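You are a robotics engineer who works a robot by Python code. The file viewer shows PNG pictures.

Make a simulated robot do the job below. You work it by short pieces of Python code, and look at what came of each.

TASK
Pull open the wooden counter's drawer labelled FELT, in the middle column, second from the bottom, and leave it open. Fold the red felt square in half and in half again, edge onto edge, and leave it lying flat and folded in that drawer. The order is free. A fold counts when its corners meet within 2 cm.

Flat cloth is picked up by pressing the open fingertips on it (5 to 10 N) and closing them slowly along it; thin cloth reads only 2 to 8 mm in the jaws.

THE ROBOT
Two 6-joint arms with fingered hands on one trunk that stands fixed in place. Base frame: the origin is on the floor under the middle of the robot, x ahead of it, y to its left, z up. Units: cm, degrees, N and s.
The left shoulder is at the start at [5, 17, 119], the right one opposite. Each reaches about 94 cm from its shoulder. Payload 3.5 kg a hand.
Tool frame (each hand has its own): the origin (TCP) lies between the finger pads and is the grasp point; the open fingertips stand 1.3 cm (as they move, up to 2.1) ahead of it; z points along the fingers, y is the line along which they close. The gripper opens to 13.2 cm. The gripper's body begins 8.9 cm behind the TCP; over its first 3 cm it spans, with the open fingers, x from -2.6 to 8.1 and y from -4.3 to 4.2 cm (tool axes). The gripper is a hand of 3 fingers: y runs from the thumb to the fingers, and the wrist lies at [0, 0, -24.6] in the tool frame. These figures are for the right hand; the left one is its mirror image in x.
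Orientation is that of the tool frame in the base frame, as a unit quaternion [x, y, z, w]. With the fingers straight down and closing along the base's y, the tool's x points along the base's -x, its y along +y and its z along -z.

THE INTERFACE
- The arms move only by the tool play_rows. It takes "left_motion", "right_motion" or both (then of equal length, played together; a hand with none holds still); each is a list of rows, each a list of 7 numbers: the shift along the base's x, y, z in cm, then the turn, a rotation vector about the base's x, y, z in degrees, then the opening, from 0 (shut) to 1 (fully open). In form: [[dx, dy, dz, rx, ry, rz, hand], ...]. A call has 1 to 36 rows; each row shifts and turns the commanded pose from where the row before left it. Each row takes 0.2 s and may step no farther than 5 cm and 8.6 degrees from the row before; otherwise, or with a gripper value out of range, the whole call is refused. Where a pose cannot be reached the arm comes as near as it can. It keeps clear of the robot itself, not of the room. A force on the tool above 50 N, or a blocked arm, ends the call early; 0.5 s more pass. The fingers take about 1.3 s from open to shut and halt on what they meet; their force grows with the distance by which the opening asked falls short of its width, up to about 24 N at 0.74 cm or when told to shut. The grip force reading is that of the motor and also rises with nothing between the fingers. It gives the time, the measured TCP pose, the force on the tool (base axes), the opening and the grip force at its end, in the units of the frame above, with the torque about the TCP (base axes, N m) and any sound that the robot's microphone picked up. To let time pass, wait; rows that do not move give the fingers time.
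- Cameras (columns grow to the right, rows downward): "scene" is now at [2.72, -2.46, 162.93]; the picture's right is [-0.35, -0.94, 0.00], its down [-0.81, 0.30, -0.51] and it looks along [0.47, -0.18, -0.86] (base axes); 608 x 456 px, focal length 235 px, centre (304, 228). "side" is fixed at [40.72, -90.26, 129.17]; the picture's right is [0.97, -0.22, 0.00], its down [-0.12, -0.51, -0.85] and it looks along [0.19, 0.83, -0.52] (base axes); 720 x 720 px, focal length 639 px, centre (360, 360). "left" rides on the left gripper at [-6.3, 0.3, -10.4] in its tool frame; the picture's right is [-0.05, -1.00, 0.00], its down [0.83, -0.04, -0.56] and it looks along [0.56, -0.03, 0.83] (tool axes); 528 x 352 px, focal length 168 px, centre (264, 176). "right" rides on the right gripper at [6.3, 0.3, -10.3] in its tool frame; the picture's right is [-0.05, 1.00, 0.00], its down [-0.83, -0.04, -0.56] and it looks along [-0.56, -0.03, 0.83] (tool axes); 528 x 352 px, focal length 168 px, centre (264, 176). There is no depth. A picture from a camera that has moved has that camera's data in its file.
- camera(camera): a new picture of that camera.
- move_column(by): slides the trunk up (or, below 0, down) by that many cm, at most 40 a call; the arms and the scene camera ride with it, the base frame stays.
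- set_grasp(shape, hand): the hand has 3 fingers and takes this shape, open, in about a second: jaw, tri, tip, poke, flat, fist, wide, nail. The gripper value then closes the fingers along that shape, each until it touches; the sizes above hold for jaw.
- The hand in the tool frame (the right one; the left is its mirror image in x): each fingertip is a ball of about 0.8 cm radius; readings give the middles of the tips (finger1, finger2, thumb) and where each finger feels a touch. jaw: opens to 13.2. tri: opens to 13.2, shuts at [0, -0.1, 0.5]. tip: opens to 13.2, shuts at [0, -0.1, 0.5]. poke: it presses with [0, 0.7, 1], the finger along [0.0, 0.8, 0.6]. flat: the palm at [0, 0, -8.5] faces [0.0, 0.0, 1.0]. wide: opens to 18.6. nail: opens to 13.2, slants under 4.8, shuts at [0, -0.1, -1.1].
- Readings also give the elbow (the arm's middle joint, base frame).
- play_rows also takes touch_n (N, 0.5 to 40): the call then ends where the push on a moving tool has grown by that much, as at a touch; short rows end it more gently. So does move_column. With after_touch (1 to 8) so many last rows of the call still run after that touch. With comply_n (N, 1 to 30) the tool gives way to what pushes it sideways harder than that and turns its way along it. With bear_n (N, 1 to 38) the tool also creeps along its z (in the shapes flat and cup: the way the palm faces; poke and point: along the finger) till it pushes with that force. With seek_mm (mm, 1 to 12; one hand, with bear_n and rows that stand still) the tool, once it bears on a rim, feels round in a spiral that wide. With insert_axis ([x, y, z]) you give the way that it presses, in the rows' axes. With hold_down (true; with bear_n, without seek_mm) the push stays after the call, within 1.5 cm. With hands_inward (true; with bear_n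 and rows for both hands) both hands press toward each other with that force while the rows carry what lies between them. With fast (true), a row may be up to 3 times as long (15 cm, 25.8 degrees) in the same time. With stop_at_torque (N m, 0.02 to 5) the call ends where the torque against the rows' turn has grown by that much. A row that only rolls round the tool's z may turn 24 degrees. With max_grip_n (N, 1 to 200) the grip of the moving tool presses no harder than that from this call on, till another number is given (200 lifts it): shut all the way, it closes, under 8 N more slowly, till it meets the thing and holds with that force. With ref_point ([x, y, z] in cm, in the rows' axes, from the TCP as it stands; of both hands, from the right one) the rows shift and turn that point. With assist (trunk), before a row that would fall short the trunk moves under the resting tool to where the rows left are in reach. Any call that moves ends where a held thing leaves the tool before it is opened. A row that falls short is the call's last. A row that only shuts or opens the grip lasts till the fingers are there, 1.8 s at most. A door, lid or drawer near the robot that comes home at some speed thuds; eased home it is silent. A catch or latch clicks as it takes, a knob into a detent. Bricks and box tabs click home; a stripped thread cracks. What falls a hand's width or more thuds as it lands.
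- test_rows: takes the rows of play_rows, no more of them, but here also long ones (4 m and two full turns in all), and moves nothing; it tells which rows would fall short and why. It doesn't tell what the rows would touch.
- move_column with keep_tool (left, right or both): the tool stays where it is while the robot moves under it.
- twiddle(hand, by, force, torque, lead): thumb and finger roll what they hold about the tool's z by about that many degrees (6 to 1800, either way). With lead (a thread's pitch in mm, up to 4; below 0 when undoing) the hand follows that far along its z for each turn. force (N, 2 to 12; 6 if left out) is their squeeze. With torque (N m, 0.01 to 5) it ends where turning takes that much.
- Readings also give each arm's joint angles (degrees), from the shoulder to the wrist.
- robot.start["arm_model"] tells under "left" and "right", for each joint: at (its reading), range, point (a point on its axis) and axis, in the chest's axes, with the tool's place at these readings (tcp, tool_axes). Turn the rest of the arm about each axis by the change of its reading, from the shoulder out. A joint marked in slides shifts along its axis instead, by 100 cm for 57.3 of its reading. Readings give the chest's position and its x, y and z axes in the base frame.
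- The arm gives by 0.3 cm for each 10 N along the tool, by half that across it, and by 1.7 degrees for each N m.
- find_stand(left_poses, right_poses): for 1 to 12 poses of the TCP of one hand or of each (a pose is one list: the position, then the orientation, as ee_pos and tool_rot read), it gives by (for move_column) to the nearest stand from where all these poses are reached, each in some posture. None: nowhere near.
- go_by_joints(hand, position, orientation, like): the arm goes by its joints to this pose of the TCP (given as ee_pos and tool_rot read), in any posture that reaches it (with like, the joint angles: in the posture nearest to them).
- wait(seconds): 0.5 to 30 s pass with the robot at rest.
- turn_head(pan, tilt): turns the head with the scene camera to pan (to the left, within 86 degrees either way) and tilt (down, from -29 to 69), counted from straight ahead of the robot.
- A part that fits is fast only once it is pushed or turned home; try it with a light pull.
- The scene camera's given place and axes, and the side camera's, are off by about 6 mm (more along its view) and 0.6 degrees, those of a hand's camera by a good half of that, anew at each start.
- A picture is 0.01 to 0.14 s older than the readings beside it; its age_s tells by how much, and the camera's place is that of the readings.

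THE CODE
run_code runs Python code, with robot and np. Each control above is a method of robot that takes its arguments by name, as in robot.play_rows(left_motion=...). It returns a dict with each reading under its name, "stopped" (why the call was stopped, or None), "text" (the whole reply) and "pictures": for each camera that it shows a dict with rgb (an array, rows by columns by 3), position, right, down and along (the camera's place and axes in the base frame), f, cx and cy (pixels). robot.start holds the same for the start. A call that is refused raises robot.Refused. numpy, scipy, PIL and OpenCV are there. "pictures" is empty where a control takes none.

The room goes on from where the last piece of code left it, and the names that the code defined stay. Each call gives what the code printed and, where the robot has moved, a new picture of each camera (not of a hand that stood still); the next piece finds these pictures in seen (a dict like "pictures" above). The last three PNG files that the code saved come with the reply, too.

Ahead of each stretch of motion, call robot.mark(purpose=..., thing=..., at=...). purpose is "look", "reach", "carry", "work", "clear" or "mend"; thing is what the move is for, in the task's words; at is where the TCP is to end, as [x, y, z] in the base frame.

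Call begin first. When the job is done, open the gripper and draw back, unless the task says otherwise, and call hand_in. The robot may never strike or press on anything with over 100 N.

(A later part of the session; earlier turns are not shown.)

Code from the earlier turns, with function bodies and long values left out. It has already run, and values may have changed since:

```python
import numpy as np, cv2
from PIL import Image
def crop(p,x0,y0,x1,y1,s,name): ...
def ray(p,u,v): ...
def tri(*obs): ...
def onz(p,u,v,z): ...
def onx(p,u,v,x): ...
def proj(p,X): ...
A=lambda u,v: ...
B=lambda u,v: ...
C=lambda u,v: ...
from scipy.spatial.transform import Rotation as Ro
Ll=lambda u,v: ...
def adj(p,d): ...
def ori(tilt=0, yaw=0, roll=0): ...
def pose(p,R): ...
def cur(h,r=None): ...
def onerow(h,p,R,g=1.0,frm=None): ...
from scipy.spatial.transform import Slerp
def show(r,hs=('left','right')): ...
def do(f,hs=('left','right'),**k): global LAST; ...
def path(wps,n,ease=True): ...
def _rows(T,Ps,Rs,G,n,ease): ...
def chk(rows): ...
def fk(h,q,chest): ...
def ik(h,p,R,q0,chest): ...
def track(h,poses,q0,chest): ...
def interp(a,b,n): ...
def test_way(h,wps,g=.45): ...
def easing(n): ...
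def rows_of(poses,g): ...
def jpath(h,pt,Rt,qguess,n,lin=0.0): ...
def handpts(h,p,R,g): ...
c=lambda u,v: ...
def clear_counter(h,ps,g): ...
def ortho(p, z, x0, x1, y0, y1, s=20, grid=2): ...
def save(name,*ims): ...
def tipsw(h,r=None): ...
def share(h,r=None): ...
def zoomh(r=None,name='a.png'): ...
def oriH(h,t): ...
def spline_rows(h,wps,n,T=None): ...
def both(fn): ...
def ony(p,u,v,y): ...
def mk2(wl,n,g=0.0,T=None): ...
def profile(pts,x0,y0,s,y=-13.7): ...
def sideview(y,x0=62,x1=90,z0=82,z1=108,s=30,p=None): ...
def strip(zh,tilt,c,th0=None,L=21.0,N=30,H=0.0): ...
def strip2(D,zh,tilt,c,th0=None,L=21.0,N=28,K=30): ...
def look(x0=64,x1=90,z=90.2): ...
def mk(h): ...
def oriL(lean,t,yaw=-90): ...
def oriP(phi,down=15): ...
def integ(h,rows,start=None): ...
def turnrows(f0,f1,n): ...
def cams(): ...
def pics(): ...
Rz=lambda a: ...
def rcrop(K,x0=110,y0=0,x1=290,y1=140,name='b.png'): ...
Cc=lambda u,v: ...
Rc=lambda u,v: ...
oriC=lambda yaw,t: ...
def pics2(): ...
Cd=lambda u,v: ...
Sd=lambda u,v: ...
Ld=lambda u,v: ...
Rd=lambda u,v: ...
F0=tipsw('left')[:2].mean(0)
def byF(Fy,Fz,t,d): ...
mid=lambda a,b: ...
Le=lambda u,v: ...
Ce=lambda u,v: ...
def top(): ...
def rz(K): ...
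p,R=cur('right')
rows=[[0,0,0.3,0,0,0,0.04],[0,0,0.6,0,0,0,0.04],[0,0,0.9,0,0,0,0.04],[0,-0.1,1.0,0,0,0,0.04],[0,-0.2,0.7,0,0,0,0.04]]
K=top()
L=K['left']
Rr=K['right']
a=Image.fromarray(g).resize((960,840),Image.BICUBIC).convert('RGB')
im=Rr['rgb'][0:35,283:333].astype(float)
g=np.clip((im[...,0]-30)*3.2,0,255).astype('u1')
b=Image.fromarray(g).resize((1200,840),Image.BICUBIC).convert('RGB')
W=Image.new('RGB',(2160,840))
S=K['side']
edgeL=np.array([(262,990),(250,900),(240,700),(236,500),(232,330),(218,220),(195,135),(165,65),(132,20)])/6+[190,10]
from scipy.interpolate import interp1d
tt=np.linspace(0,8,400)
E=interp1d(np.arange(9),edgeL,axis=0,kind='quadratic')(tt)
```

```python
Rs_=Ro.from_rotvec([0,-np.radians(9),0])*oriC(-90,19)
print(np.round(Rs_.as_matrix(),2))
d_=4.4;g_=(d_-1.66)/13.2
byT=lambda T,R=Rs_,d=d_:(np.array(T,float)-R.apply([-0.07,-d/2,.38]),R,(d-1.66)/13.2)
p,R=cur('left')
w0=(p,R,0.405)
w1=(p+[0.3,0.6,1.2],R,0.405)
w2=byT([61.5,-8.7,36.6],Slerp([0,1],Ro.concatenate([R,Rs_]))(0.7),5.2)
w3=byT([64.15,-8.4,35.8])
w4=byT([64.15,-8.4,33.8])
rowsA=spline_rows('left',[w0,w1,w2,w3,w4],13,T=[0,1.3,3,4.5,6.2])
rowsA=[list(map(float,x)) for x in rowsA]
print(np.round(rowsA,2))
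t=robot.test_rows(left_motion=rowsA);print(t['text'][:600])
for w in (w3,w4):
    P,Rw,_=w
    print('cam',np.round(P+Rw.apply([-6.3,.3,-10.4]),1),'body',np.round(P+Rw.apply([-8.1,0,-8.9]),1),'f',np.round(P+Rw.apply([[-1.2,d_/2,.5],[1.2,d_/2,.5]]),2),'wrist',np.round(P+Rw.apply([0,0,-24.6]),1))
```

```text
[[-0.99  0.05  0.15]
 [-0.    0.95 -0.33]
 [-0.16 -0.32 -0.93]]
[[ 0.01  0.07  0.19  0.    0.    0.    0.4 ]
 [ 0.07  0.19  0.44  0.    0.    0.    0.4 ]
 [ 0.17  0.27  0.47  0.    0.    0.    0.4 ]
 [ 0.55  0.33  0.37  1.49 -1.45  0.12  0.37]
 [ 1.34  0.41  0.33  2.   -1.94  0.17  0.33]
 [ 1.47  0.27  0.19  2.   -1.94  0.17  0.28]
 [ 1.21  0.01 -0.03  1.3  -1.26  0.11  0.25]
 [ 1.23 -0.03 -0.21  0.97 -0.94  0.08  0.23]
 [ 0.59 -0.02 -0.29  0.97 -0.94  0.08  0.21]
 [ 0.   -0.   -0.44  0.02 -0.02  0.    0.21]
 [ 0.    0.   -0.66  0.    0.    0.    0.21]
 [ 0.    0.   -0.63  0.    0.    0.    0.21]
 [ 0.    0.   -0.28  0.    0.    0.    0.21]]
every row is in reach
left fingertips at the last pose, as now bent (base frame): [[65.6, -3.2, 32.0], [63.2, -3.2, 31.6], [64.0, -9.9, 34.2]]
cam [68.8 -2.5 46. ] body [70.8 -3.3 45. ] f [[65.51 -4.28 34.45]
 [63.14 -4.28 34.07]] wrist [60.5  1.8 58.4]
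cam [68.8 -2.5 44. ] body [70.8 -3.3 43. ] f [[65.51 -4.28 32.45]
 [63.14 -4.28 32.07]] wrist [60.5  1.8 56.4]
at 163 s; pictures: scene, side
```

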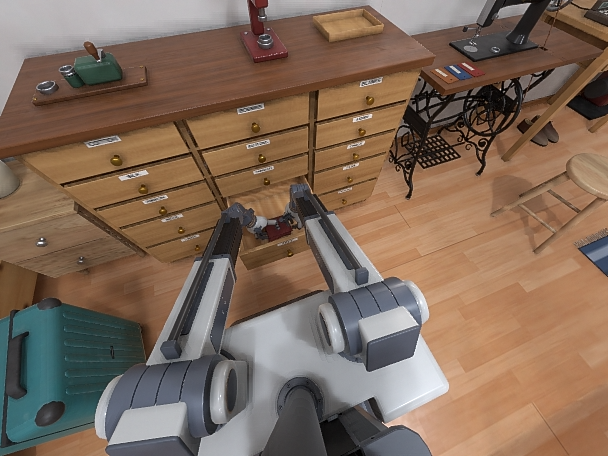

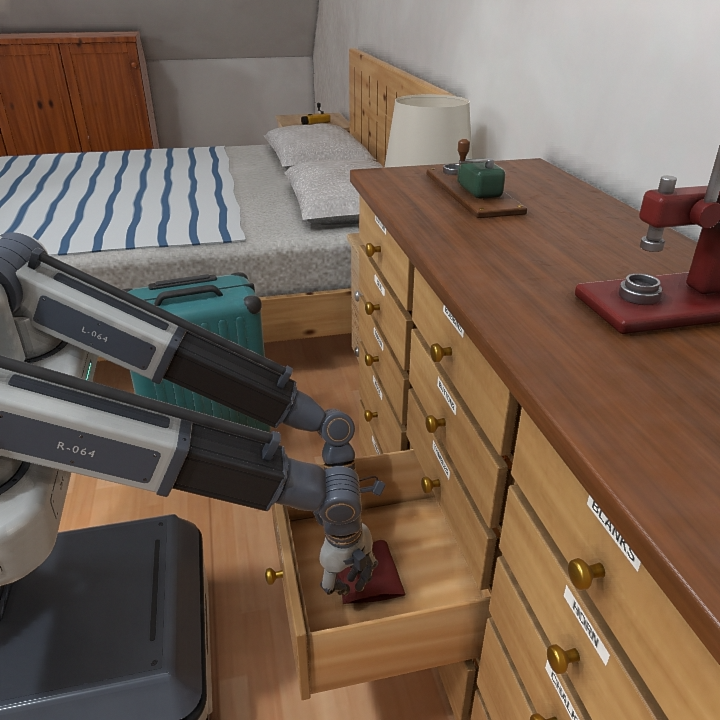

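```python
gs=[.405,.405,.405,.365,.325,.285,.245]+[.208]*6
for x,g in zip(rowsA,gs): x[6]=g
stroke=[[-0.12,0.03,0,0,0,0,.208],[-0.25,0.06,0,0,0,0,.208],[-0.22,0.05,0,0,0,0,.208],[-0.1,0.02,0,0,0,0,.208]]
robot.mark(purpose='mend',thing='red felt square',at=[float(v) for v in w4[0]+[-0.69,0.16,0]])
r=do(robot.play_rows,left_motion=rowsA+stroke)
K=top();rz(K)
print(tipsw('left'),tipsw('right'))
```

```text
stopped None clock 167.7
left pos [63.49 -6.1  33.33] z [ 0.14 -0.33 -0.93] y [ 0.05  0.94 -0.33] F [-0.7, 0.6, 0.9] T [0.01, 0.02, -0.05] open 2.79 grip 0.1
   tips [[-1.18, 2.19, 0.46], [1.18, 2.18, 0.51], [0.03, -2.17, 0.36]] J [-15.2, 62.4, 0.0, 12.8, -158.6, 51.1, -88.5] {}
right pos [ 55.52 -17.45  37.79] z [ 0.09  0.13 -0.99] y [0.9  0.42 0.14] F [-0.4, -0.6, 0.5] T [-0.01, 0.02, 0.03] open 0.54 grip 0.0
   tips [[1.12, 0.93, 0.51], [-1.17, 0.98, 0.51], [-0.02, -1.28, 0.4]] J [4.5, 63.7, 0.0, 6.9, 9.4, -59.4, -34.2] {}
[[64.84 -4.19 32.36]
 [62.51 -4.21 31.96]
 [63.39 -8.27 33.7 ]] [[ 55.92 -15.99  37.51]
 [ 56.95 -18.03  37.33]
 [ 54.42 -17.95  37.21]]
at 168 s; pictures: scene, left, side, a.png, b.png, c.png
```

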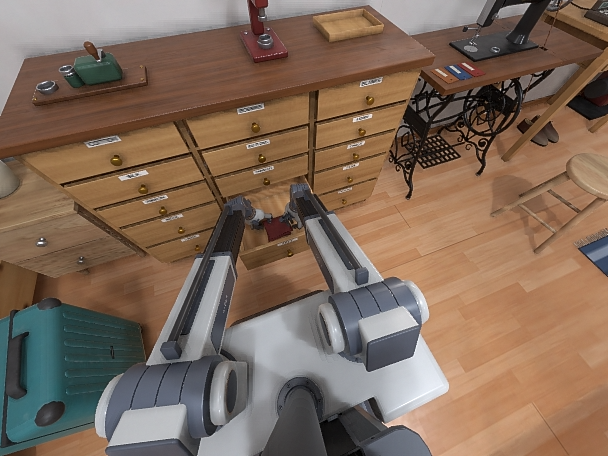

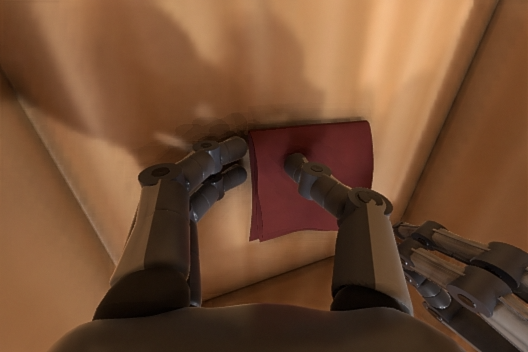

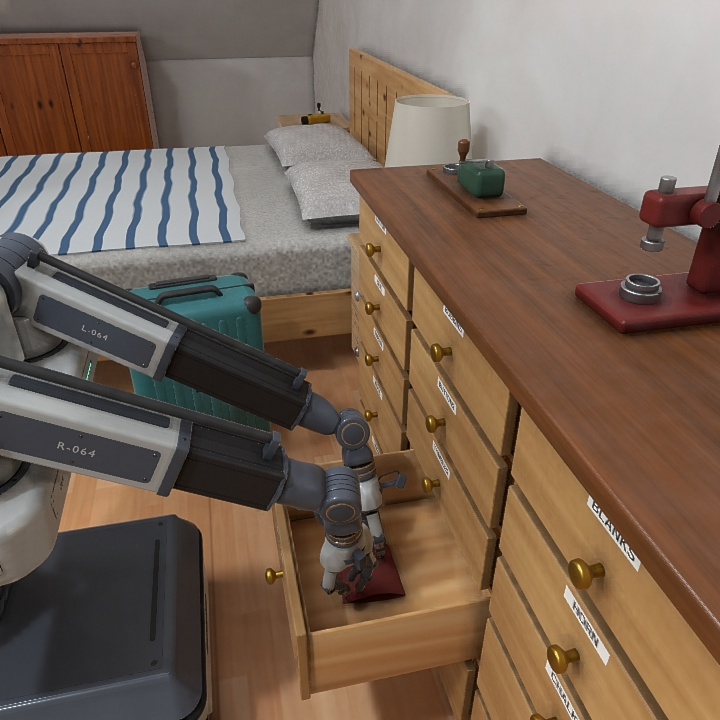

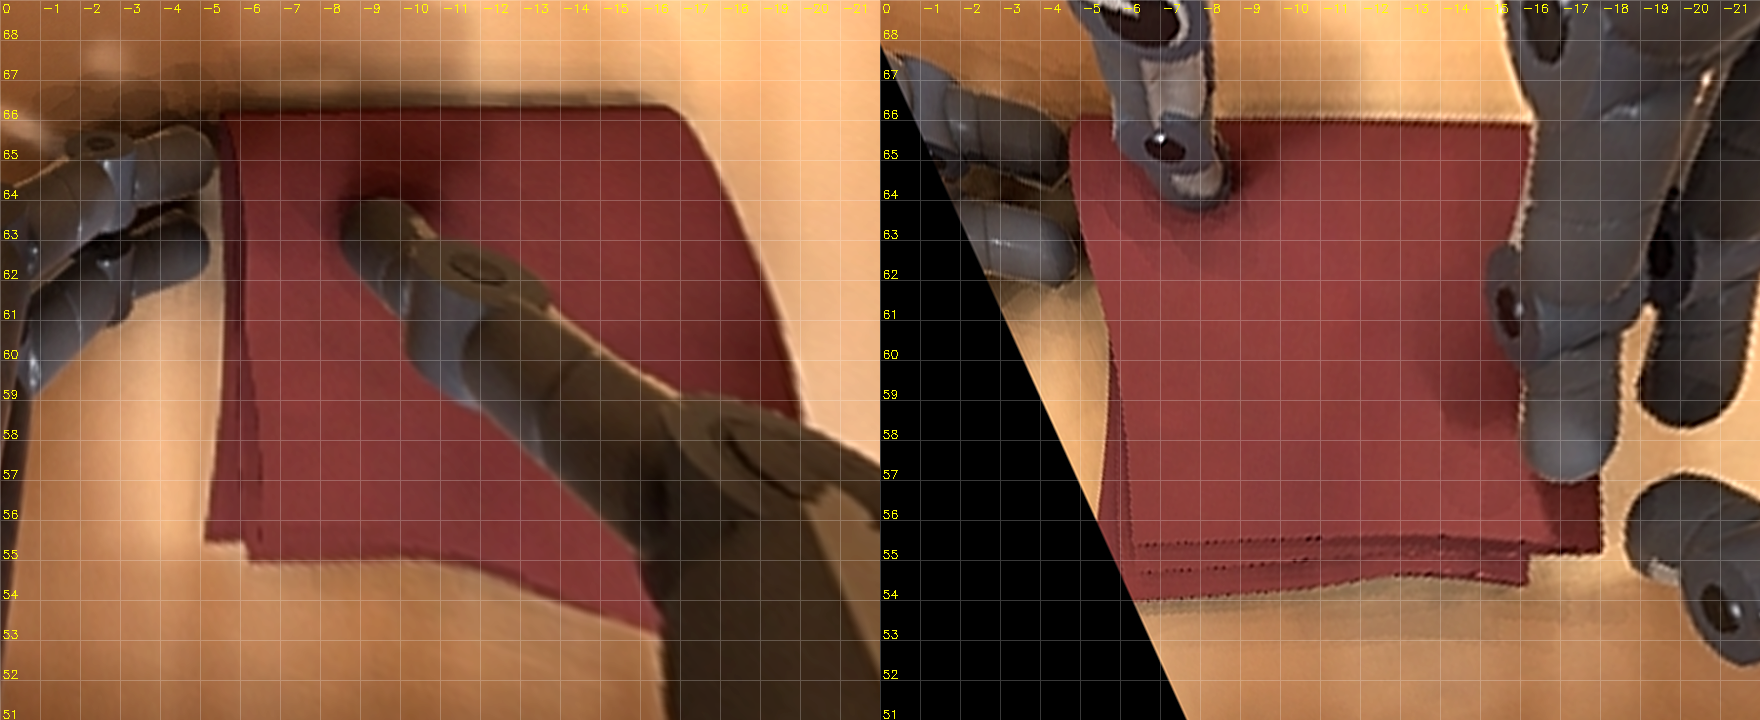

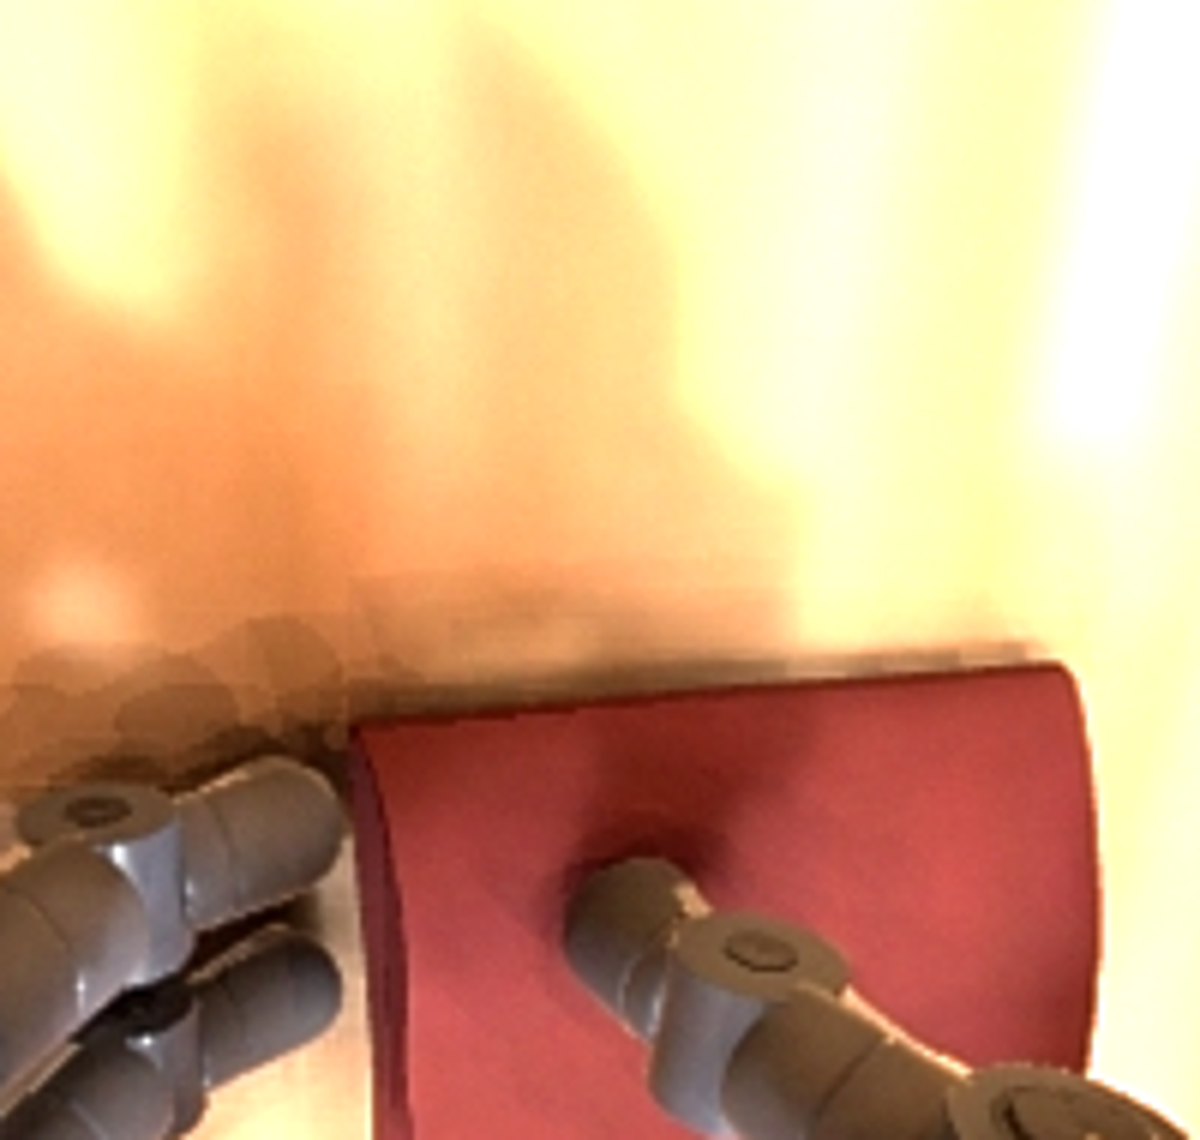

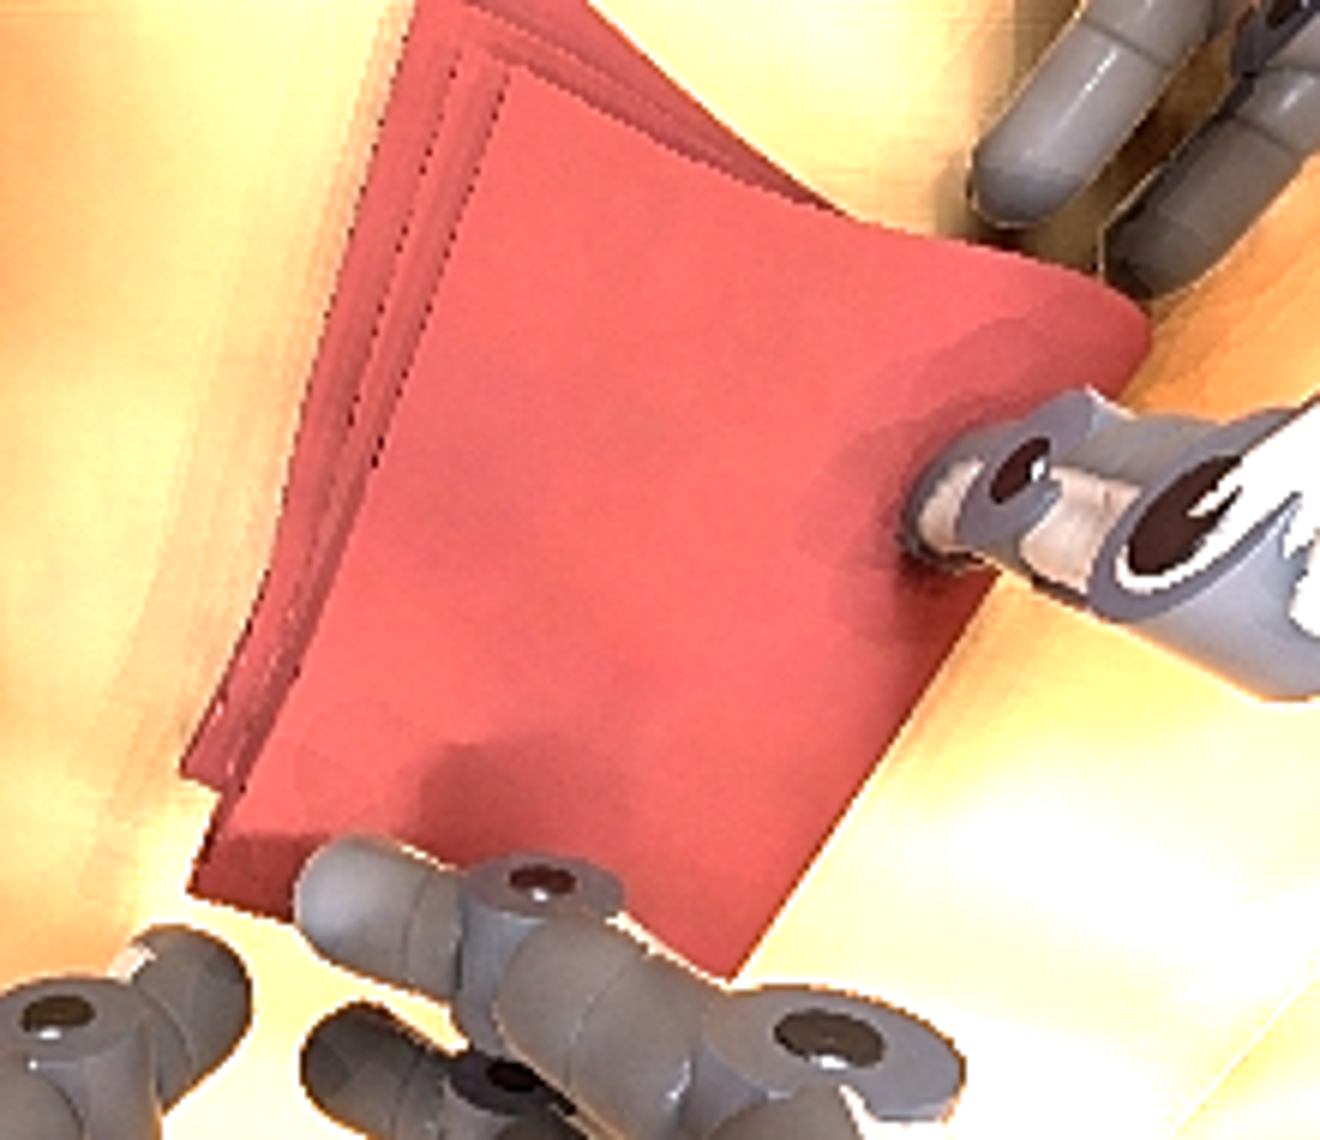

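```python
p,R=cur('left')
rows=[[0,0,0.35,0,0,0,.208],[0,0,0.7,0,0,0,.208],[0,0,1.0,0,0,0,.208],[-0.3,0.1,1.3,0,0,0,.208],[-0.7,0.2,1.4,0,0,0,.208],[-0.7,0.2,1.0,0,0,0,.208],[-0.3,0.1,0.4,0,0,0,.208]]
print(robot.test_rows(left_motion=rows)['text'][:200])
robot.mark(purpose='clear',thing='red felt square',at=[float(v) for v in p+np.sum(rows,0)[:3]])
r=do(robot.play_rows,left_motion=rows)
K=cams()
save('a.png',ortho(K['left'],31.7,51,69,-22,0,40,grid=1),ortho(K['right'],31.7,51,69,-22,0,40,grid=1))
rz(K)
u,v=proj(K['left'],[55,-6,31.7]);u=int(u);v=int(v);print(u-20,v-20)
im=K['left']['rgb'][v-20:v+20,u-20:u+20].astype(float)
Image.fromarray(np.clip((im-20)*2.2,0,255).astype('u1')).resize((1000,1000),Image.BICUBIC).save('b.png')
```

```text
every row is in reach
left fingertips at the last pose, as now bent (base frame): [[62.8, -3.7, 38.5], [60.5, -3.7, 38.2], [61.4, -7.8, 39.9]]
stopped None clock 169.5
left pos [61.48 -5.64 39.57] z [ 0.14 -0.33 -0.93] y [ 0.05  0.94 -0.33] F [-0.2, -0.9, 0.1] T [-0.01, 0.02, -0.03] open 2.79 grip 0.1
   tips [[-1.18, 2.19, 0.46], [1.18, 2.18, 0.51], [0.03, -2.17, 0.36]] J [-15.3, 66.8, 0.0, 10.1, -159.8, 55.1, -86.5] {}
right pos [ 55.52 -17.45  37.8 ] z [ 0.09  0.13 -0.99] y [0.9  0.42 0.14] F [0.8, 0.6, -1.0] T [0.03, 0.01, 0.01] open 0.54 grip 0.1
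   tips [[1.12, 0.93, 0.51], [-1.17, 0.98, 0.51], [-0.02, -1.28, 0.4]] J [4.5, 63.7, 0.0, 6.9, 9.4, -59.4, -34.2] {}
226 172
at 169 s; pictures: scene, left, side, a.png, c.png, b.png
```

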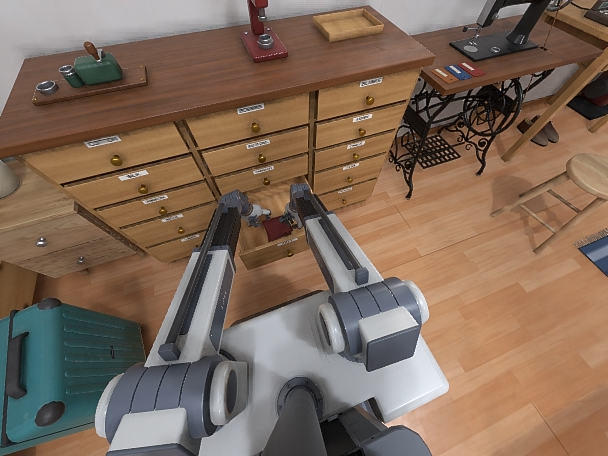

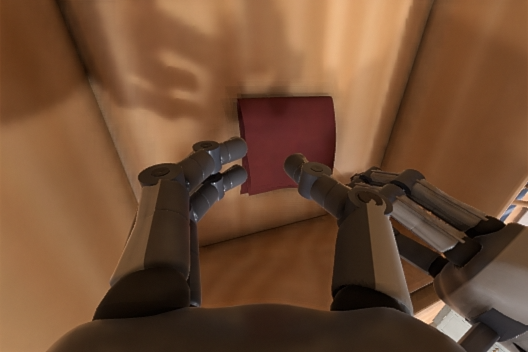

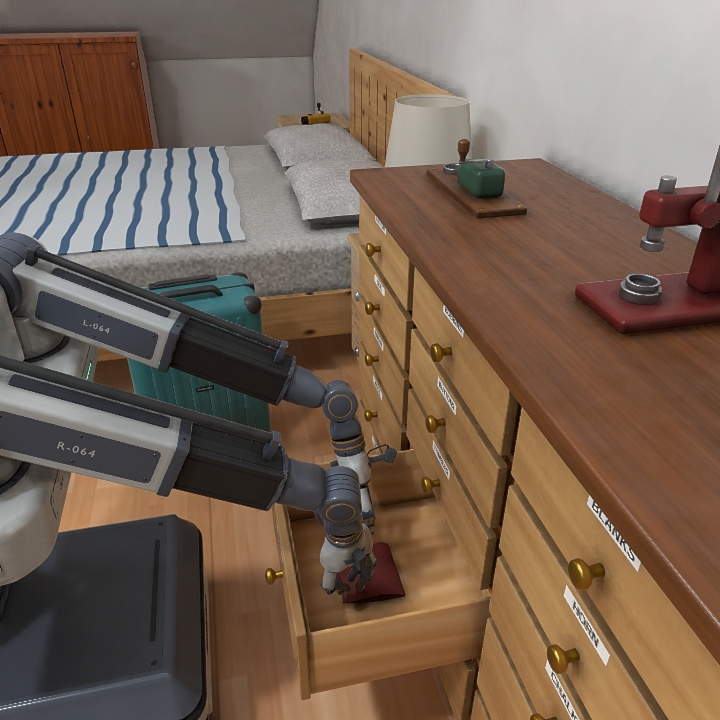

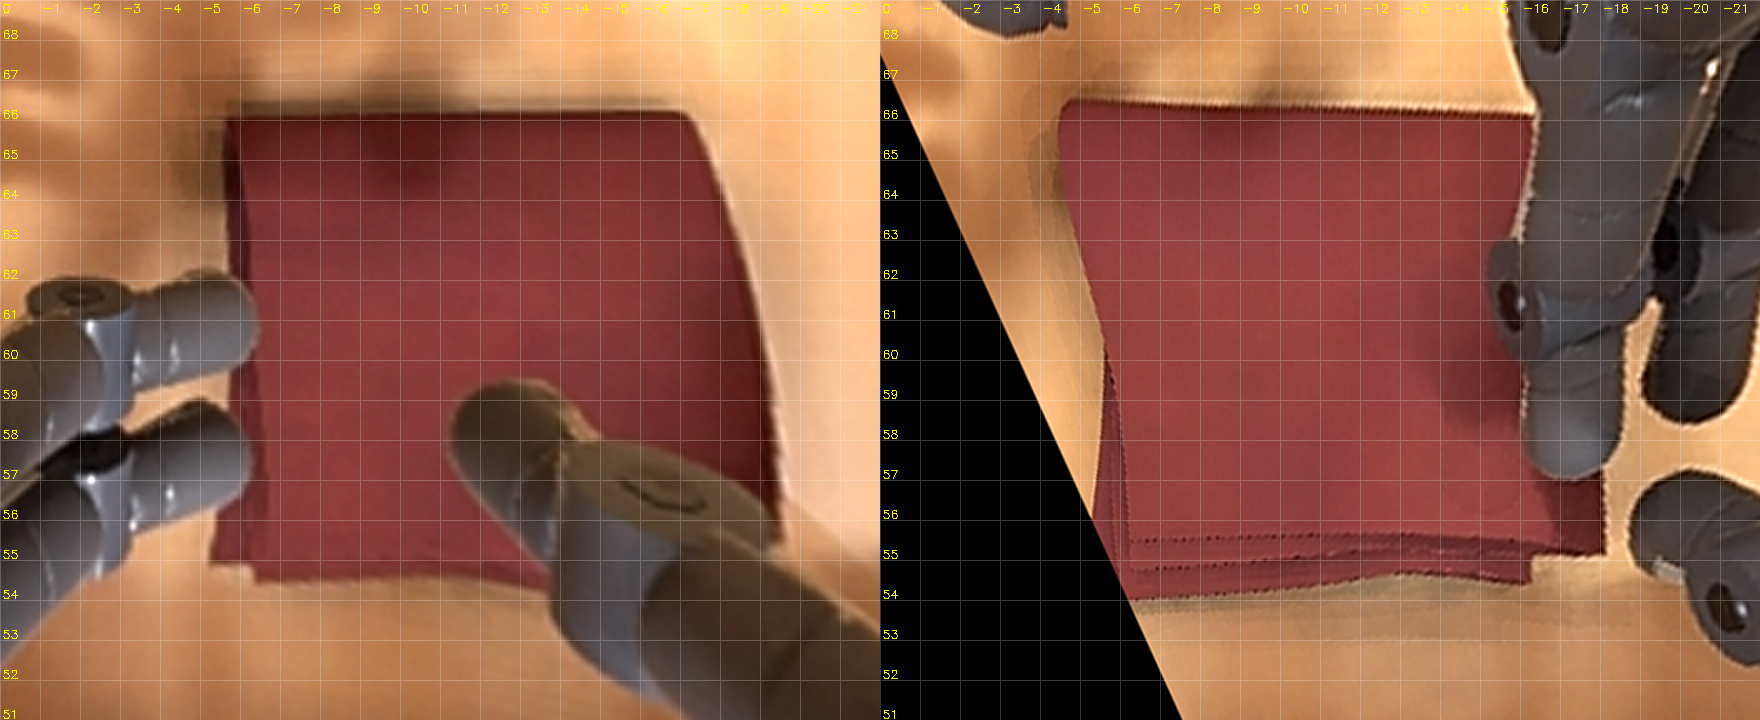

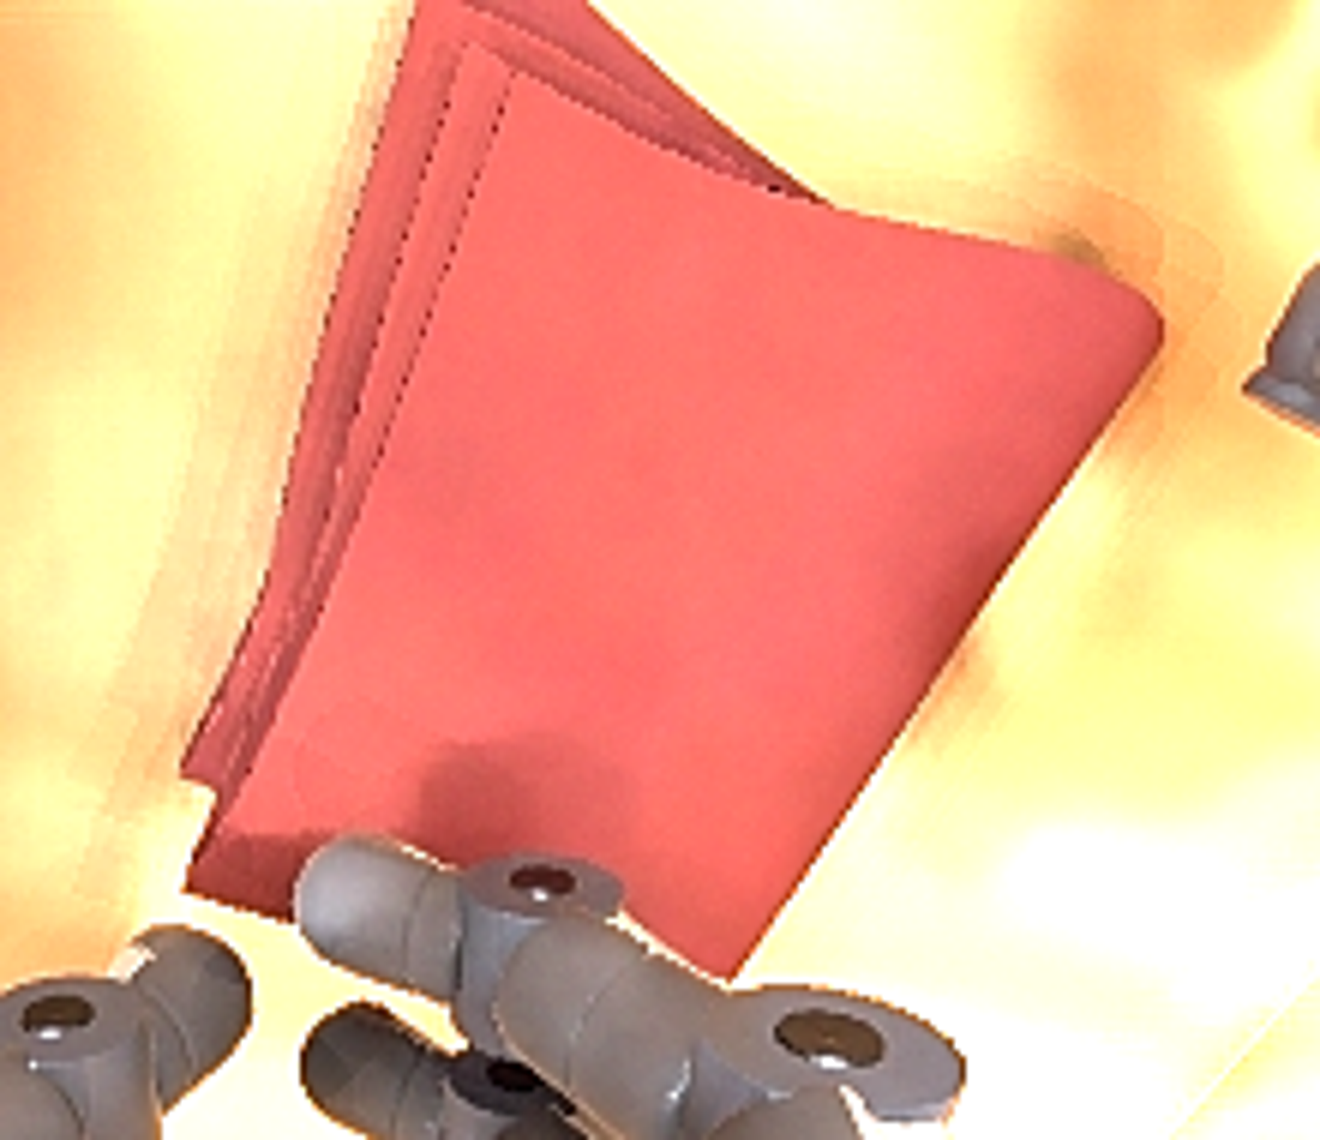

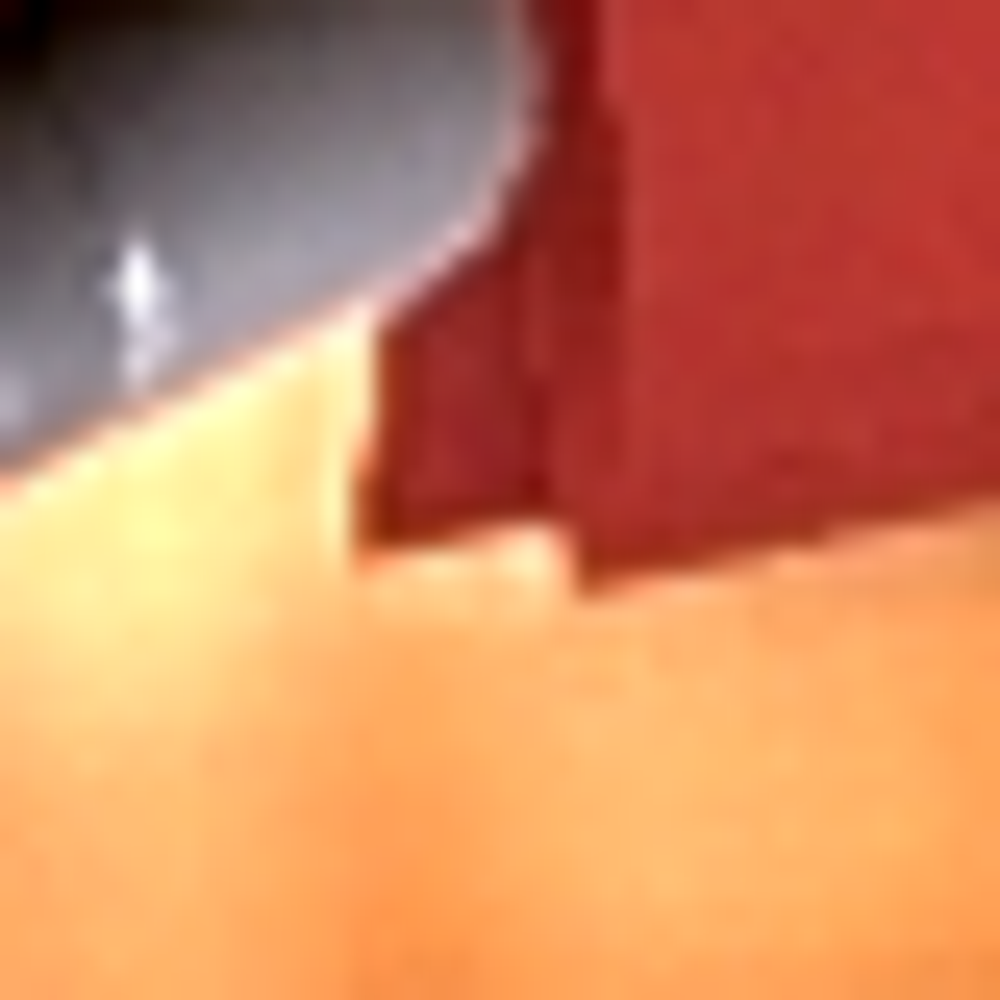

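```python
pl,Rl=cur('left');pr,Rr0=cur('right')
Rl2=Ro.from_rotvec([0,-np.radians(12),0])*oriC(-90,24)
wl=[(pl,Rl,.208),(np.array([58.6,-4.6,49]),Rl,.30),(np.array([51,5,63.]),Rl2,1.)]
wr=[(pr,Rr0,.04),(np.array([55.5,-19.5,48]),Rr0,.15),(np.array([51,-26,63.]),Rr0,1.)]
n=14
rl=spline_rows('left',wl,n,T=[0,1,2.6]);rr=spline_rows('right',wr,n,T=[0,1,2.6])
gl=[.208]*3+list(np.linspace(.26,1,10))+[1];gr=[.04]*4+list(np.linspace(.13,1,10))
rl=[list(map(float,x[:6]))+[float(g)] for x,g in zip(rl,gl)];rr=[list(map(float,x[:6]))+[float(g)] for x,g in zip(rr,gr)]
print(np.round(np.c_[pl+np.cumsum(np.array(rl)[:,:3],0),gl,pr+np.cumsum(np.array(rr)[:,:3],0),gr],1))
t=robot.test_rows(left_motion=rl,right_motion=rr);print(t['text'][:700])
Kprev=K
if t['text'].startswith('every row is in reach'):
    robot.mark(purpose='clear',thing='drawer labelled FELT',at=[51,5,63])
    r=do(robot.play_rows,left_motion=rl,right_motion=rr)
    K=cams()
    save('a.png',ortho(K['left'],31.7,51,69,-22,0,40,grid=1),ortho(K['right'],31.7,51,69,-22,0,40,grid=1))
    S=K['side'];Image.fromarray(np.clip(S['rgb'][520:620,320:420]*1.8,0,255).astype('u1')).resize((1000,1000),Image.BICUBIC).save('b.png')
    u,v=proj(K['right'],[59,-12,32.5]);u=int(u);v=max(int(v),45);print('right crop origin',u-50,v-45)
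    Image.fromarray(np.clip(K['right']['rgb'][v-45:v+45,u-50:u+50]*2.2,0,255).astype('u1')).resize((1200,1080),Image.BICUBIC).save('c.png')
```

```text
[[ 61.3  -5.6  40.2   0.2  55.5 -17.5  38.5   0. ]
 [ 60.9  -5.6  41.8   0.2  55.5 -17.8  40.2   0. ]
 [ 60.4  -5.4  43.9   0.2  55.5 -18.2  42.4   0. ]
 [ 59.7  -5.1  45.9   0.3  55.5 -18.7  44.6   0. ]
 [ 59.   -4.8  47.8   0.3  55.5 -19.2  46.7   0.1]
 [ 58.3  -4.4  49.8   0.4  55.5 -19.7  48.8   0.2]
 [ 57.5  -3.8  51.7   0.5  55.3 -20.4  50.9   0.3]
 [ 56.6  -2.9  53.6   0.6  54.9 -21.1  53.    0.4]
 [ 55.6  -1.7  55.5   0.7  54.4 -21.9  55.    0.5]
 [ 54.6  -0.3  57.4   0.8  53.7 -22.8  57.    0.6]
 [ 53.5   1.2  59.2   0.8  52.9 -23.8  59.    0.7]
 [ 52.3   3.   61.    0.9  52.  -24.8  60.9   0.8]
 [ 51.4   4.4  62.4   1.   51.3 -25.6  62.4   0.9]
 [ 51.    5.   63.    1.   51.  -26.   63.    1. ]]
left hand would fall short: row 13, 14 (row 13: joint 3 at its end (1 is at the shoulder); short by 0.8 cm and 0.0 degrees; the last pose is in reach with the trunk moved by -10.0 cm; with assist the robot looks for a place from which the rows are in reach)
left fingertips at the last pose, as now bent (base frame): [[52.4, 6.9, 61.9], [50.1, 6.9, 61.4], [50.9, 2.9, 63.5]]
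right fingertips at the last pose, as now bent (base frame): [[51.4, -24.5, 62.7], [52.5, -26.6, 62.5], [50.0, -26.5, 62.4]]
at 169 s; pictures: scene, side
```

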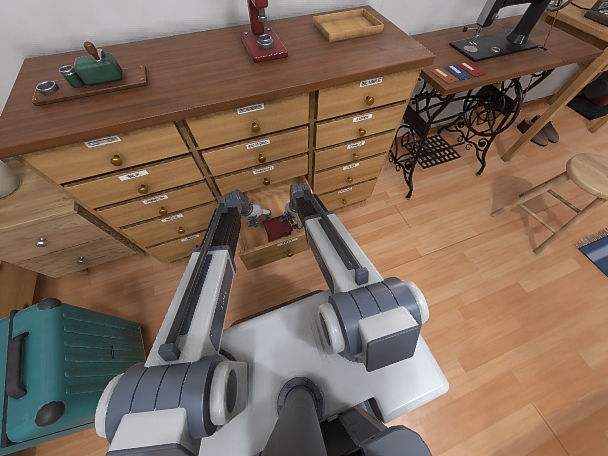

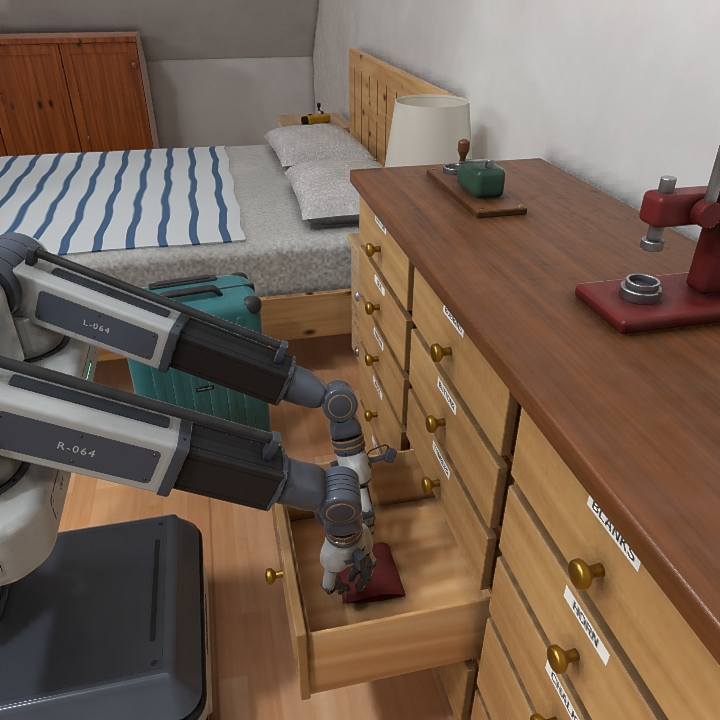

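```python
wl=[(pl,Rl,.208),(np.array([58.8,-4.6,49]),Rl,.30),(np.array([55,4,62.]),Ro.from_rotvec([0,-np.radians(9),0])*oriC(-90,24),1.)]
wr=[(pr,Rr0,.04),(np.array([55.5,-19.5,48]),Rr0,.15),(np.array([52,-25,62.]),Rr0,1.)]
rl=spline_rows('left',wl,n,T=[0,1,2.6]);rr=spline_rows('right',wr,n,T=[0,1,2.6])
rl=[list(map(float,x[:6]))+[float(g)] for x,g in zip(rl,gl)];rr=[list(map(float,x[:6]))+[float(g)] for x,g in zip(rr,gr)]
t=robot.test_rows(left_motion=rl,right_motion=rr);print(t['text'][:700])
if t['text'].startswith('every row is in reach'):
    robot.mark(purpose='clear',thing='drawer labelled FELT',at=[55,4,62])
    r=do(robot.play_rows,left_motion=rl,right_motion=rr)
    K=cams()
    save('a.png',ortho(K['left'],31.7,51,69,-22,0,40,grid=1),ortho(K['right'],31.7,51,69,-22,0,40,grid=1))
    S=K['side'];Image.fromarray(np.clip(S['rgb'][520:620,320:420]*1.8,0,255).astype('u1')).resize((1000,1000),Image.BICUBIC).save('b.png')
    u,v=proj(K['right'],[59,-12,32.5]);u=int(u);v=max(int(v),45);print('right crop origin',u-50,v-45)
    Image.fromarray(np.clip(K['right']['rgb'][v-45:v+45,u-50:u+50]*2.2,0,255).astype('u1')).resize((1200,1080),Image.BICUBIC).save('c.png')
```

```text
every row is in reach
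left fingertips at the last pose, as now bent (base frame): [[56.4, 5.9, 60.8], [54.0, 5.9, 60.5], [54.9, 1.9, 62.5]]
right fingertips at the last pose, as now bent (base frame): [[52.4, -23.5, 61.7], [53.5, -25.6, 61.5], [51.0, -25.5, 61.4]]
stopped None clock 172.7
left pos [54.81  4.11 61.94] z [ 0.14 -0.4  -0.9 ] y [ 0.06  0.91 -0.4 ] F [0.1, -0.5, 0.0] T [0.01, -0.02, -0.03] open 13.07 grip 0.0
   tips [[-1.18, 7.43, 0.5], [1.26, 7.41, 0.54], [-0.01, -7.5, 0.32]] J [-3.7, 87.8, 0.0, 2.5, -156.2, 78.2, -91.0] {}
right pos [ 52.07 -25.18  61.92] z [ 0.09  0.13 -0.99] y [0.9  0.42 0.14] F [0.0, 0.0, 0.1] T [-0.03, 0.01, -0.04] open 12.18 grip 0.2
   tips [[1.17, 7.33, 0.54], [-1.21, 7.03, 0.46], [0.05, -7.34, 0.41]] J [14.4, 90.2, 0.0, 2.4, 8.8, -87.0, -39.8] {}
right crop origin 248 15
at 173 s; pictures: scene, right, left, side, a.png, b.png, c.png
```

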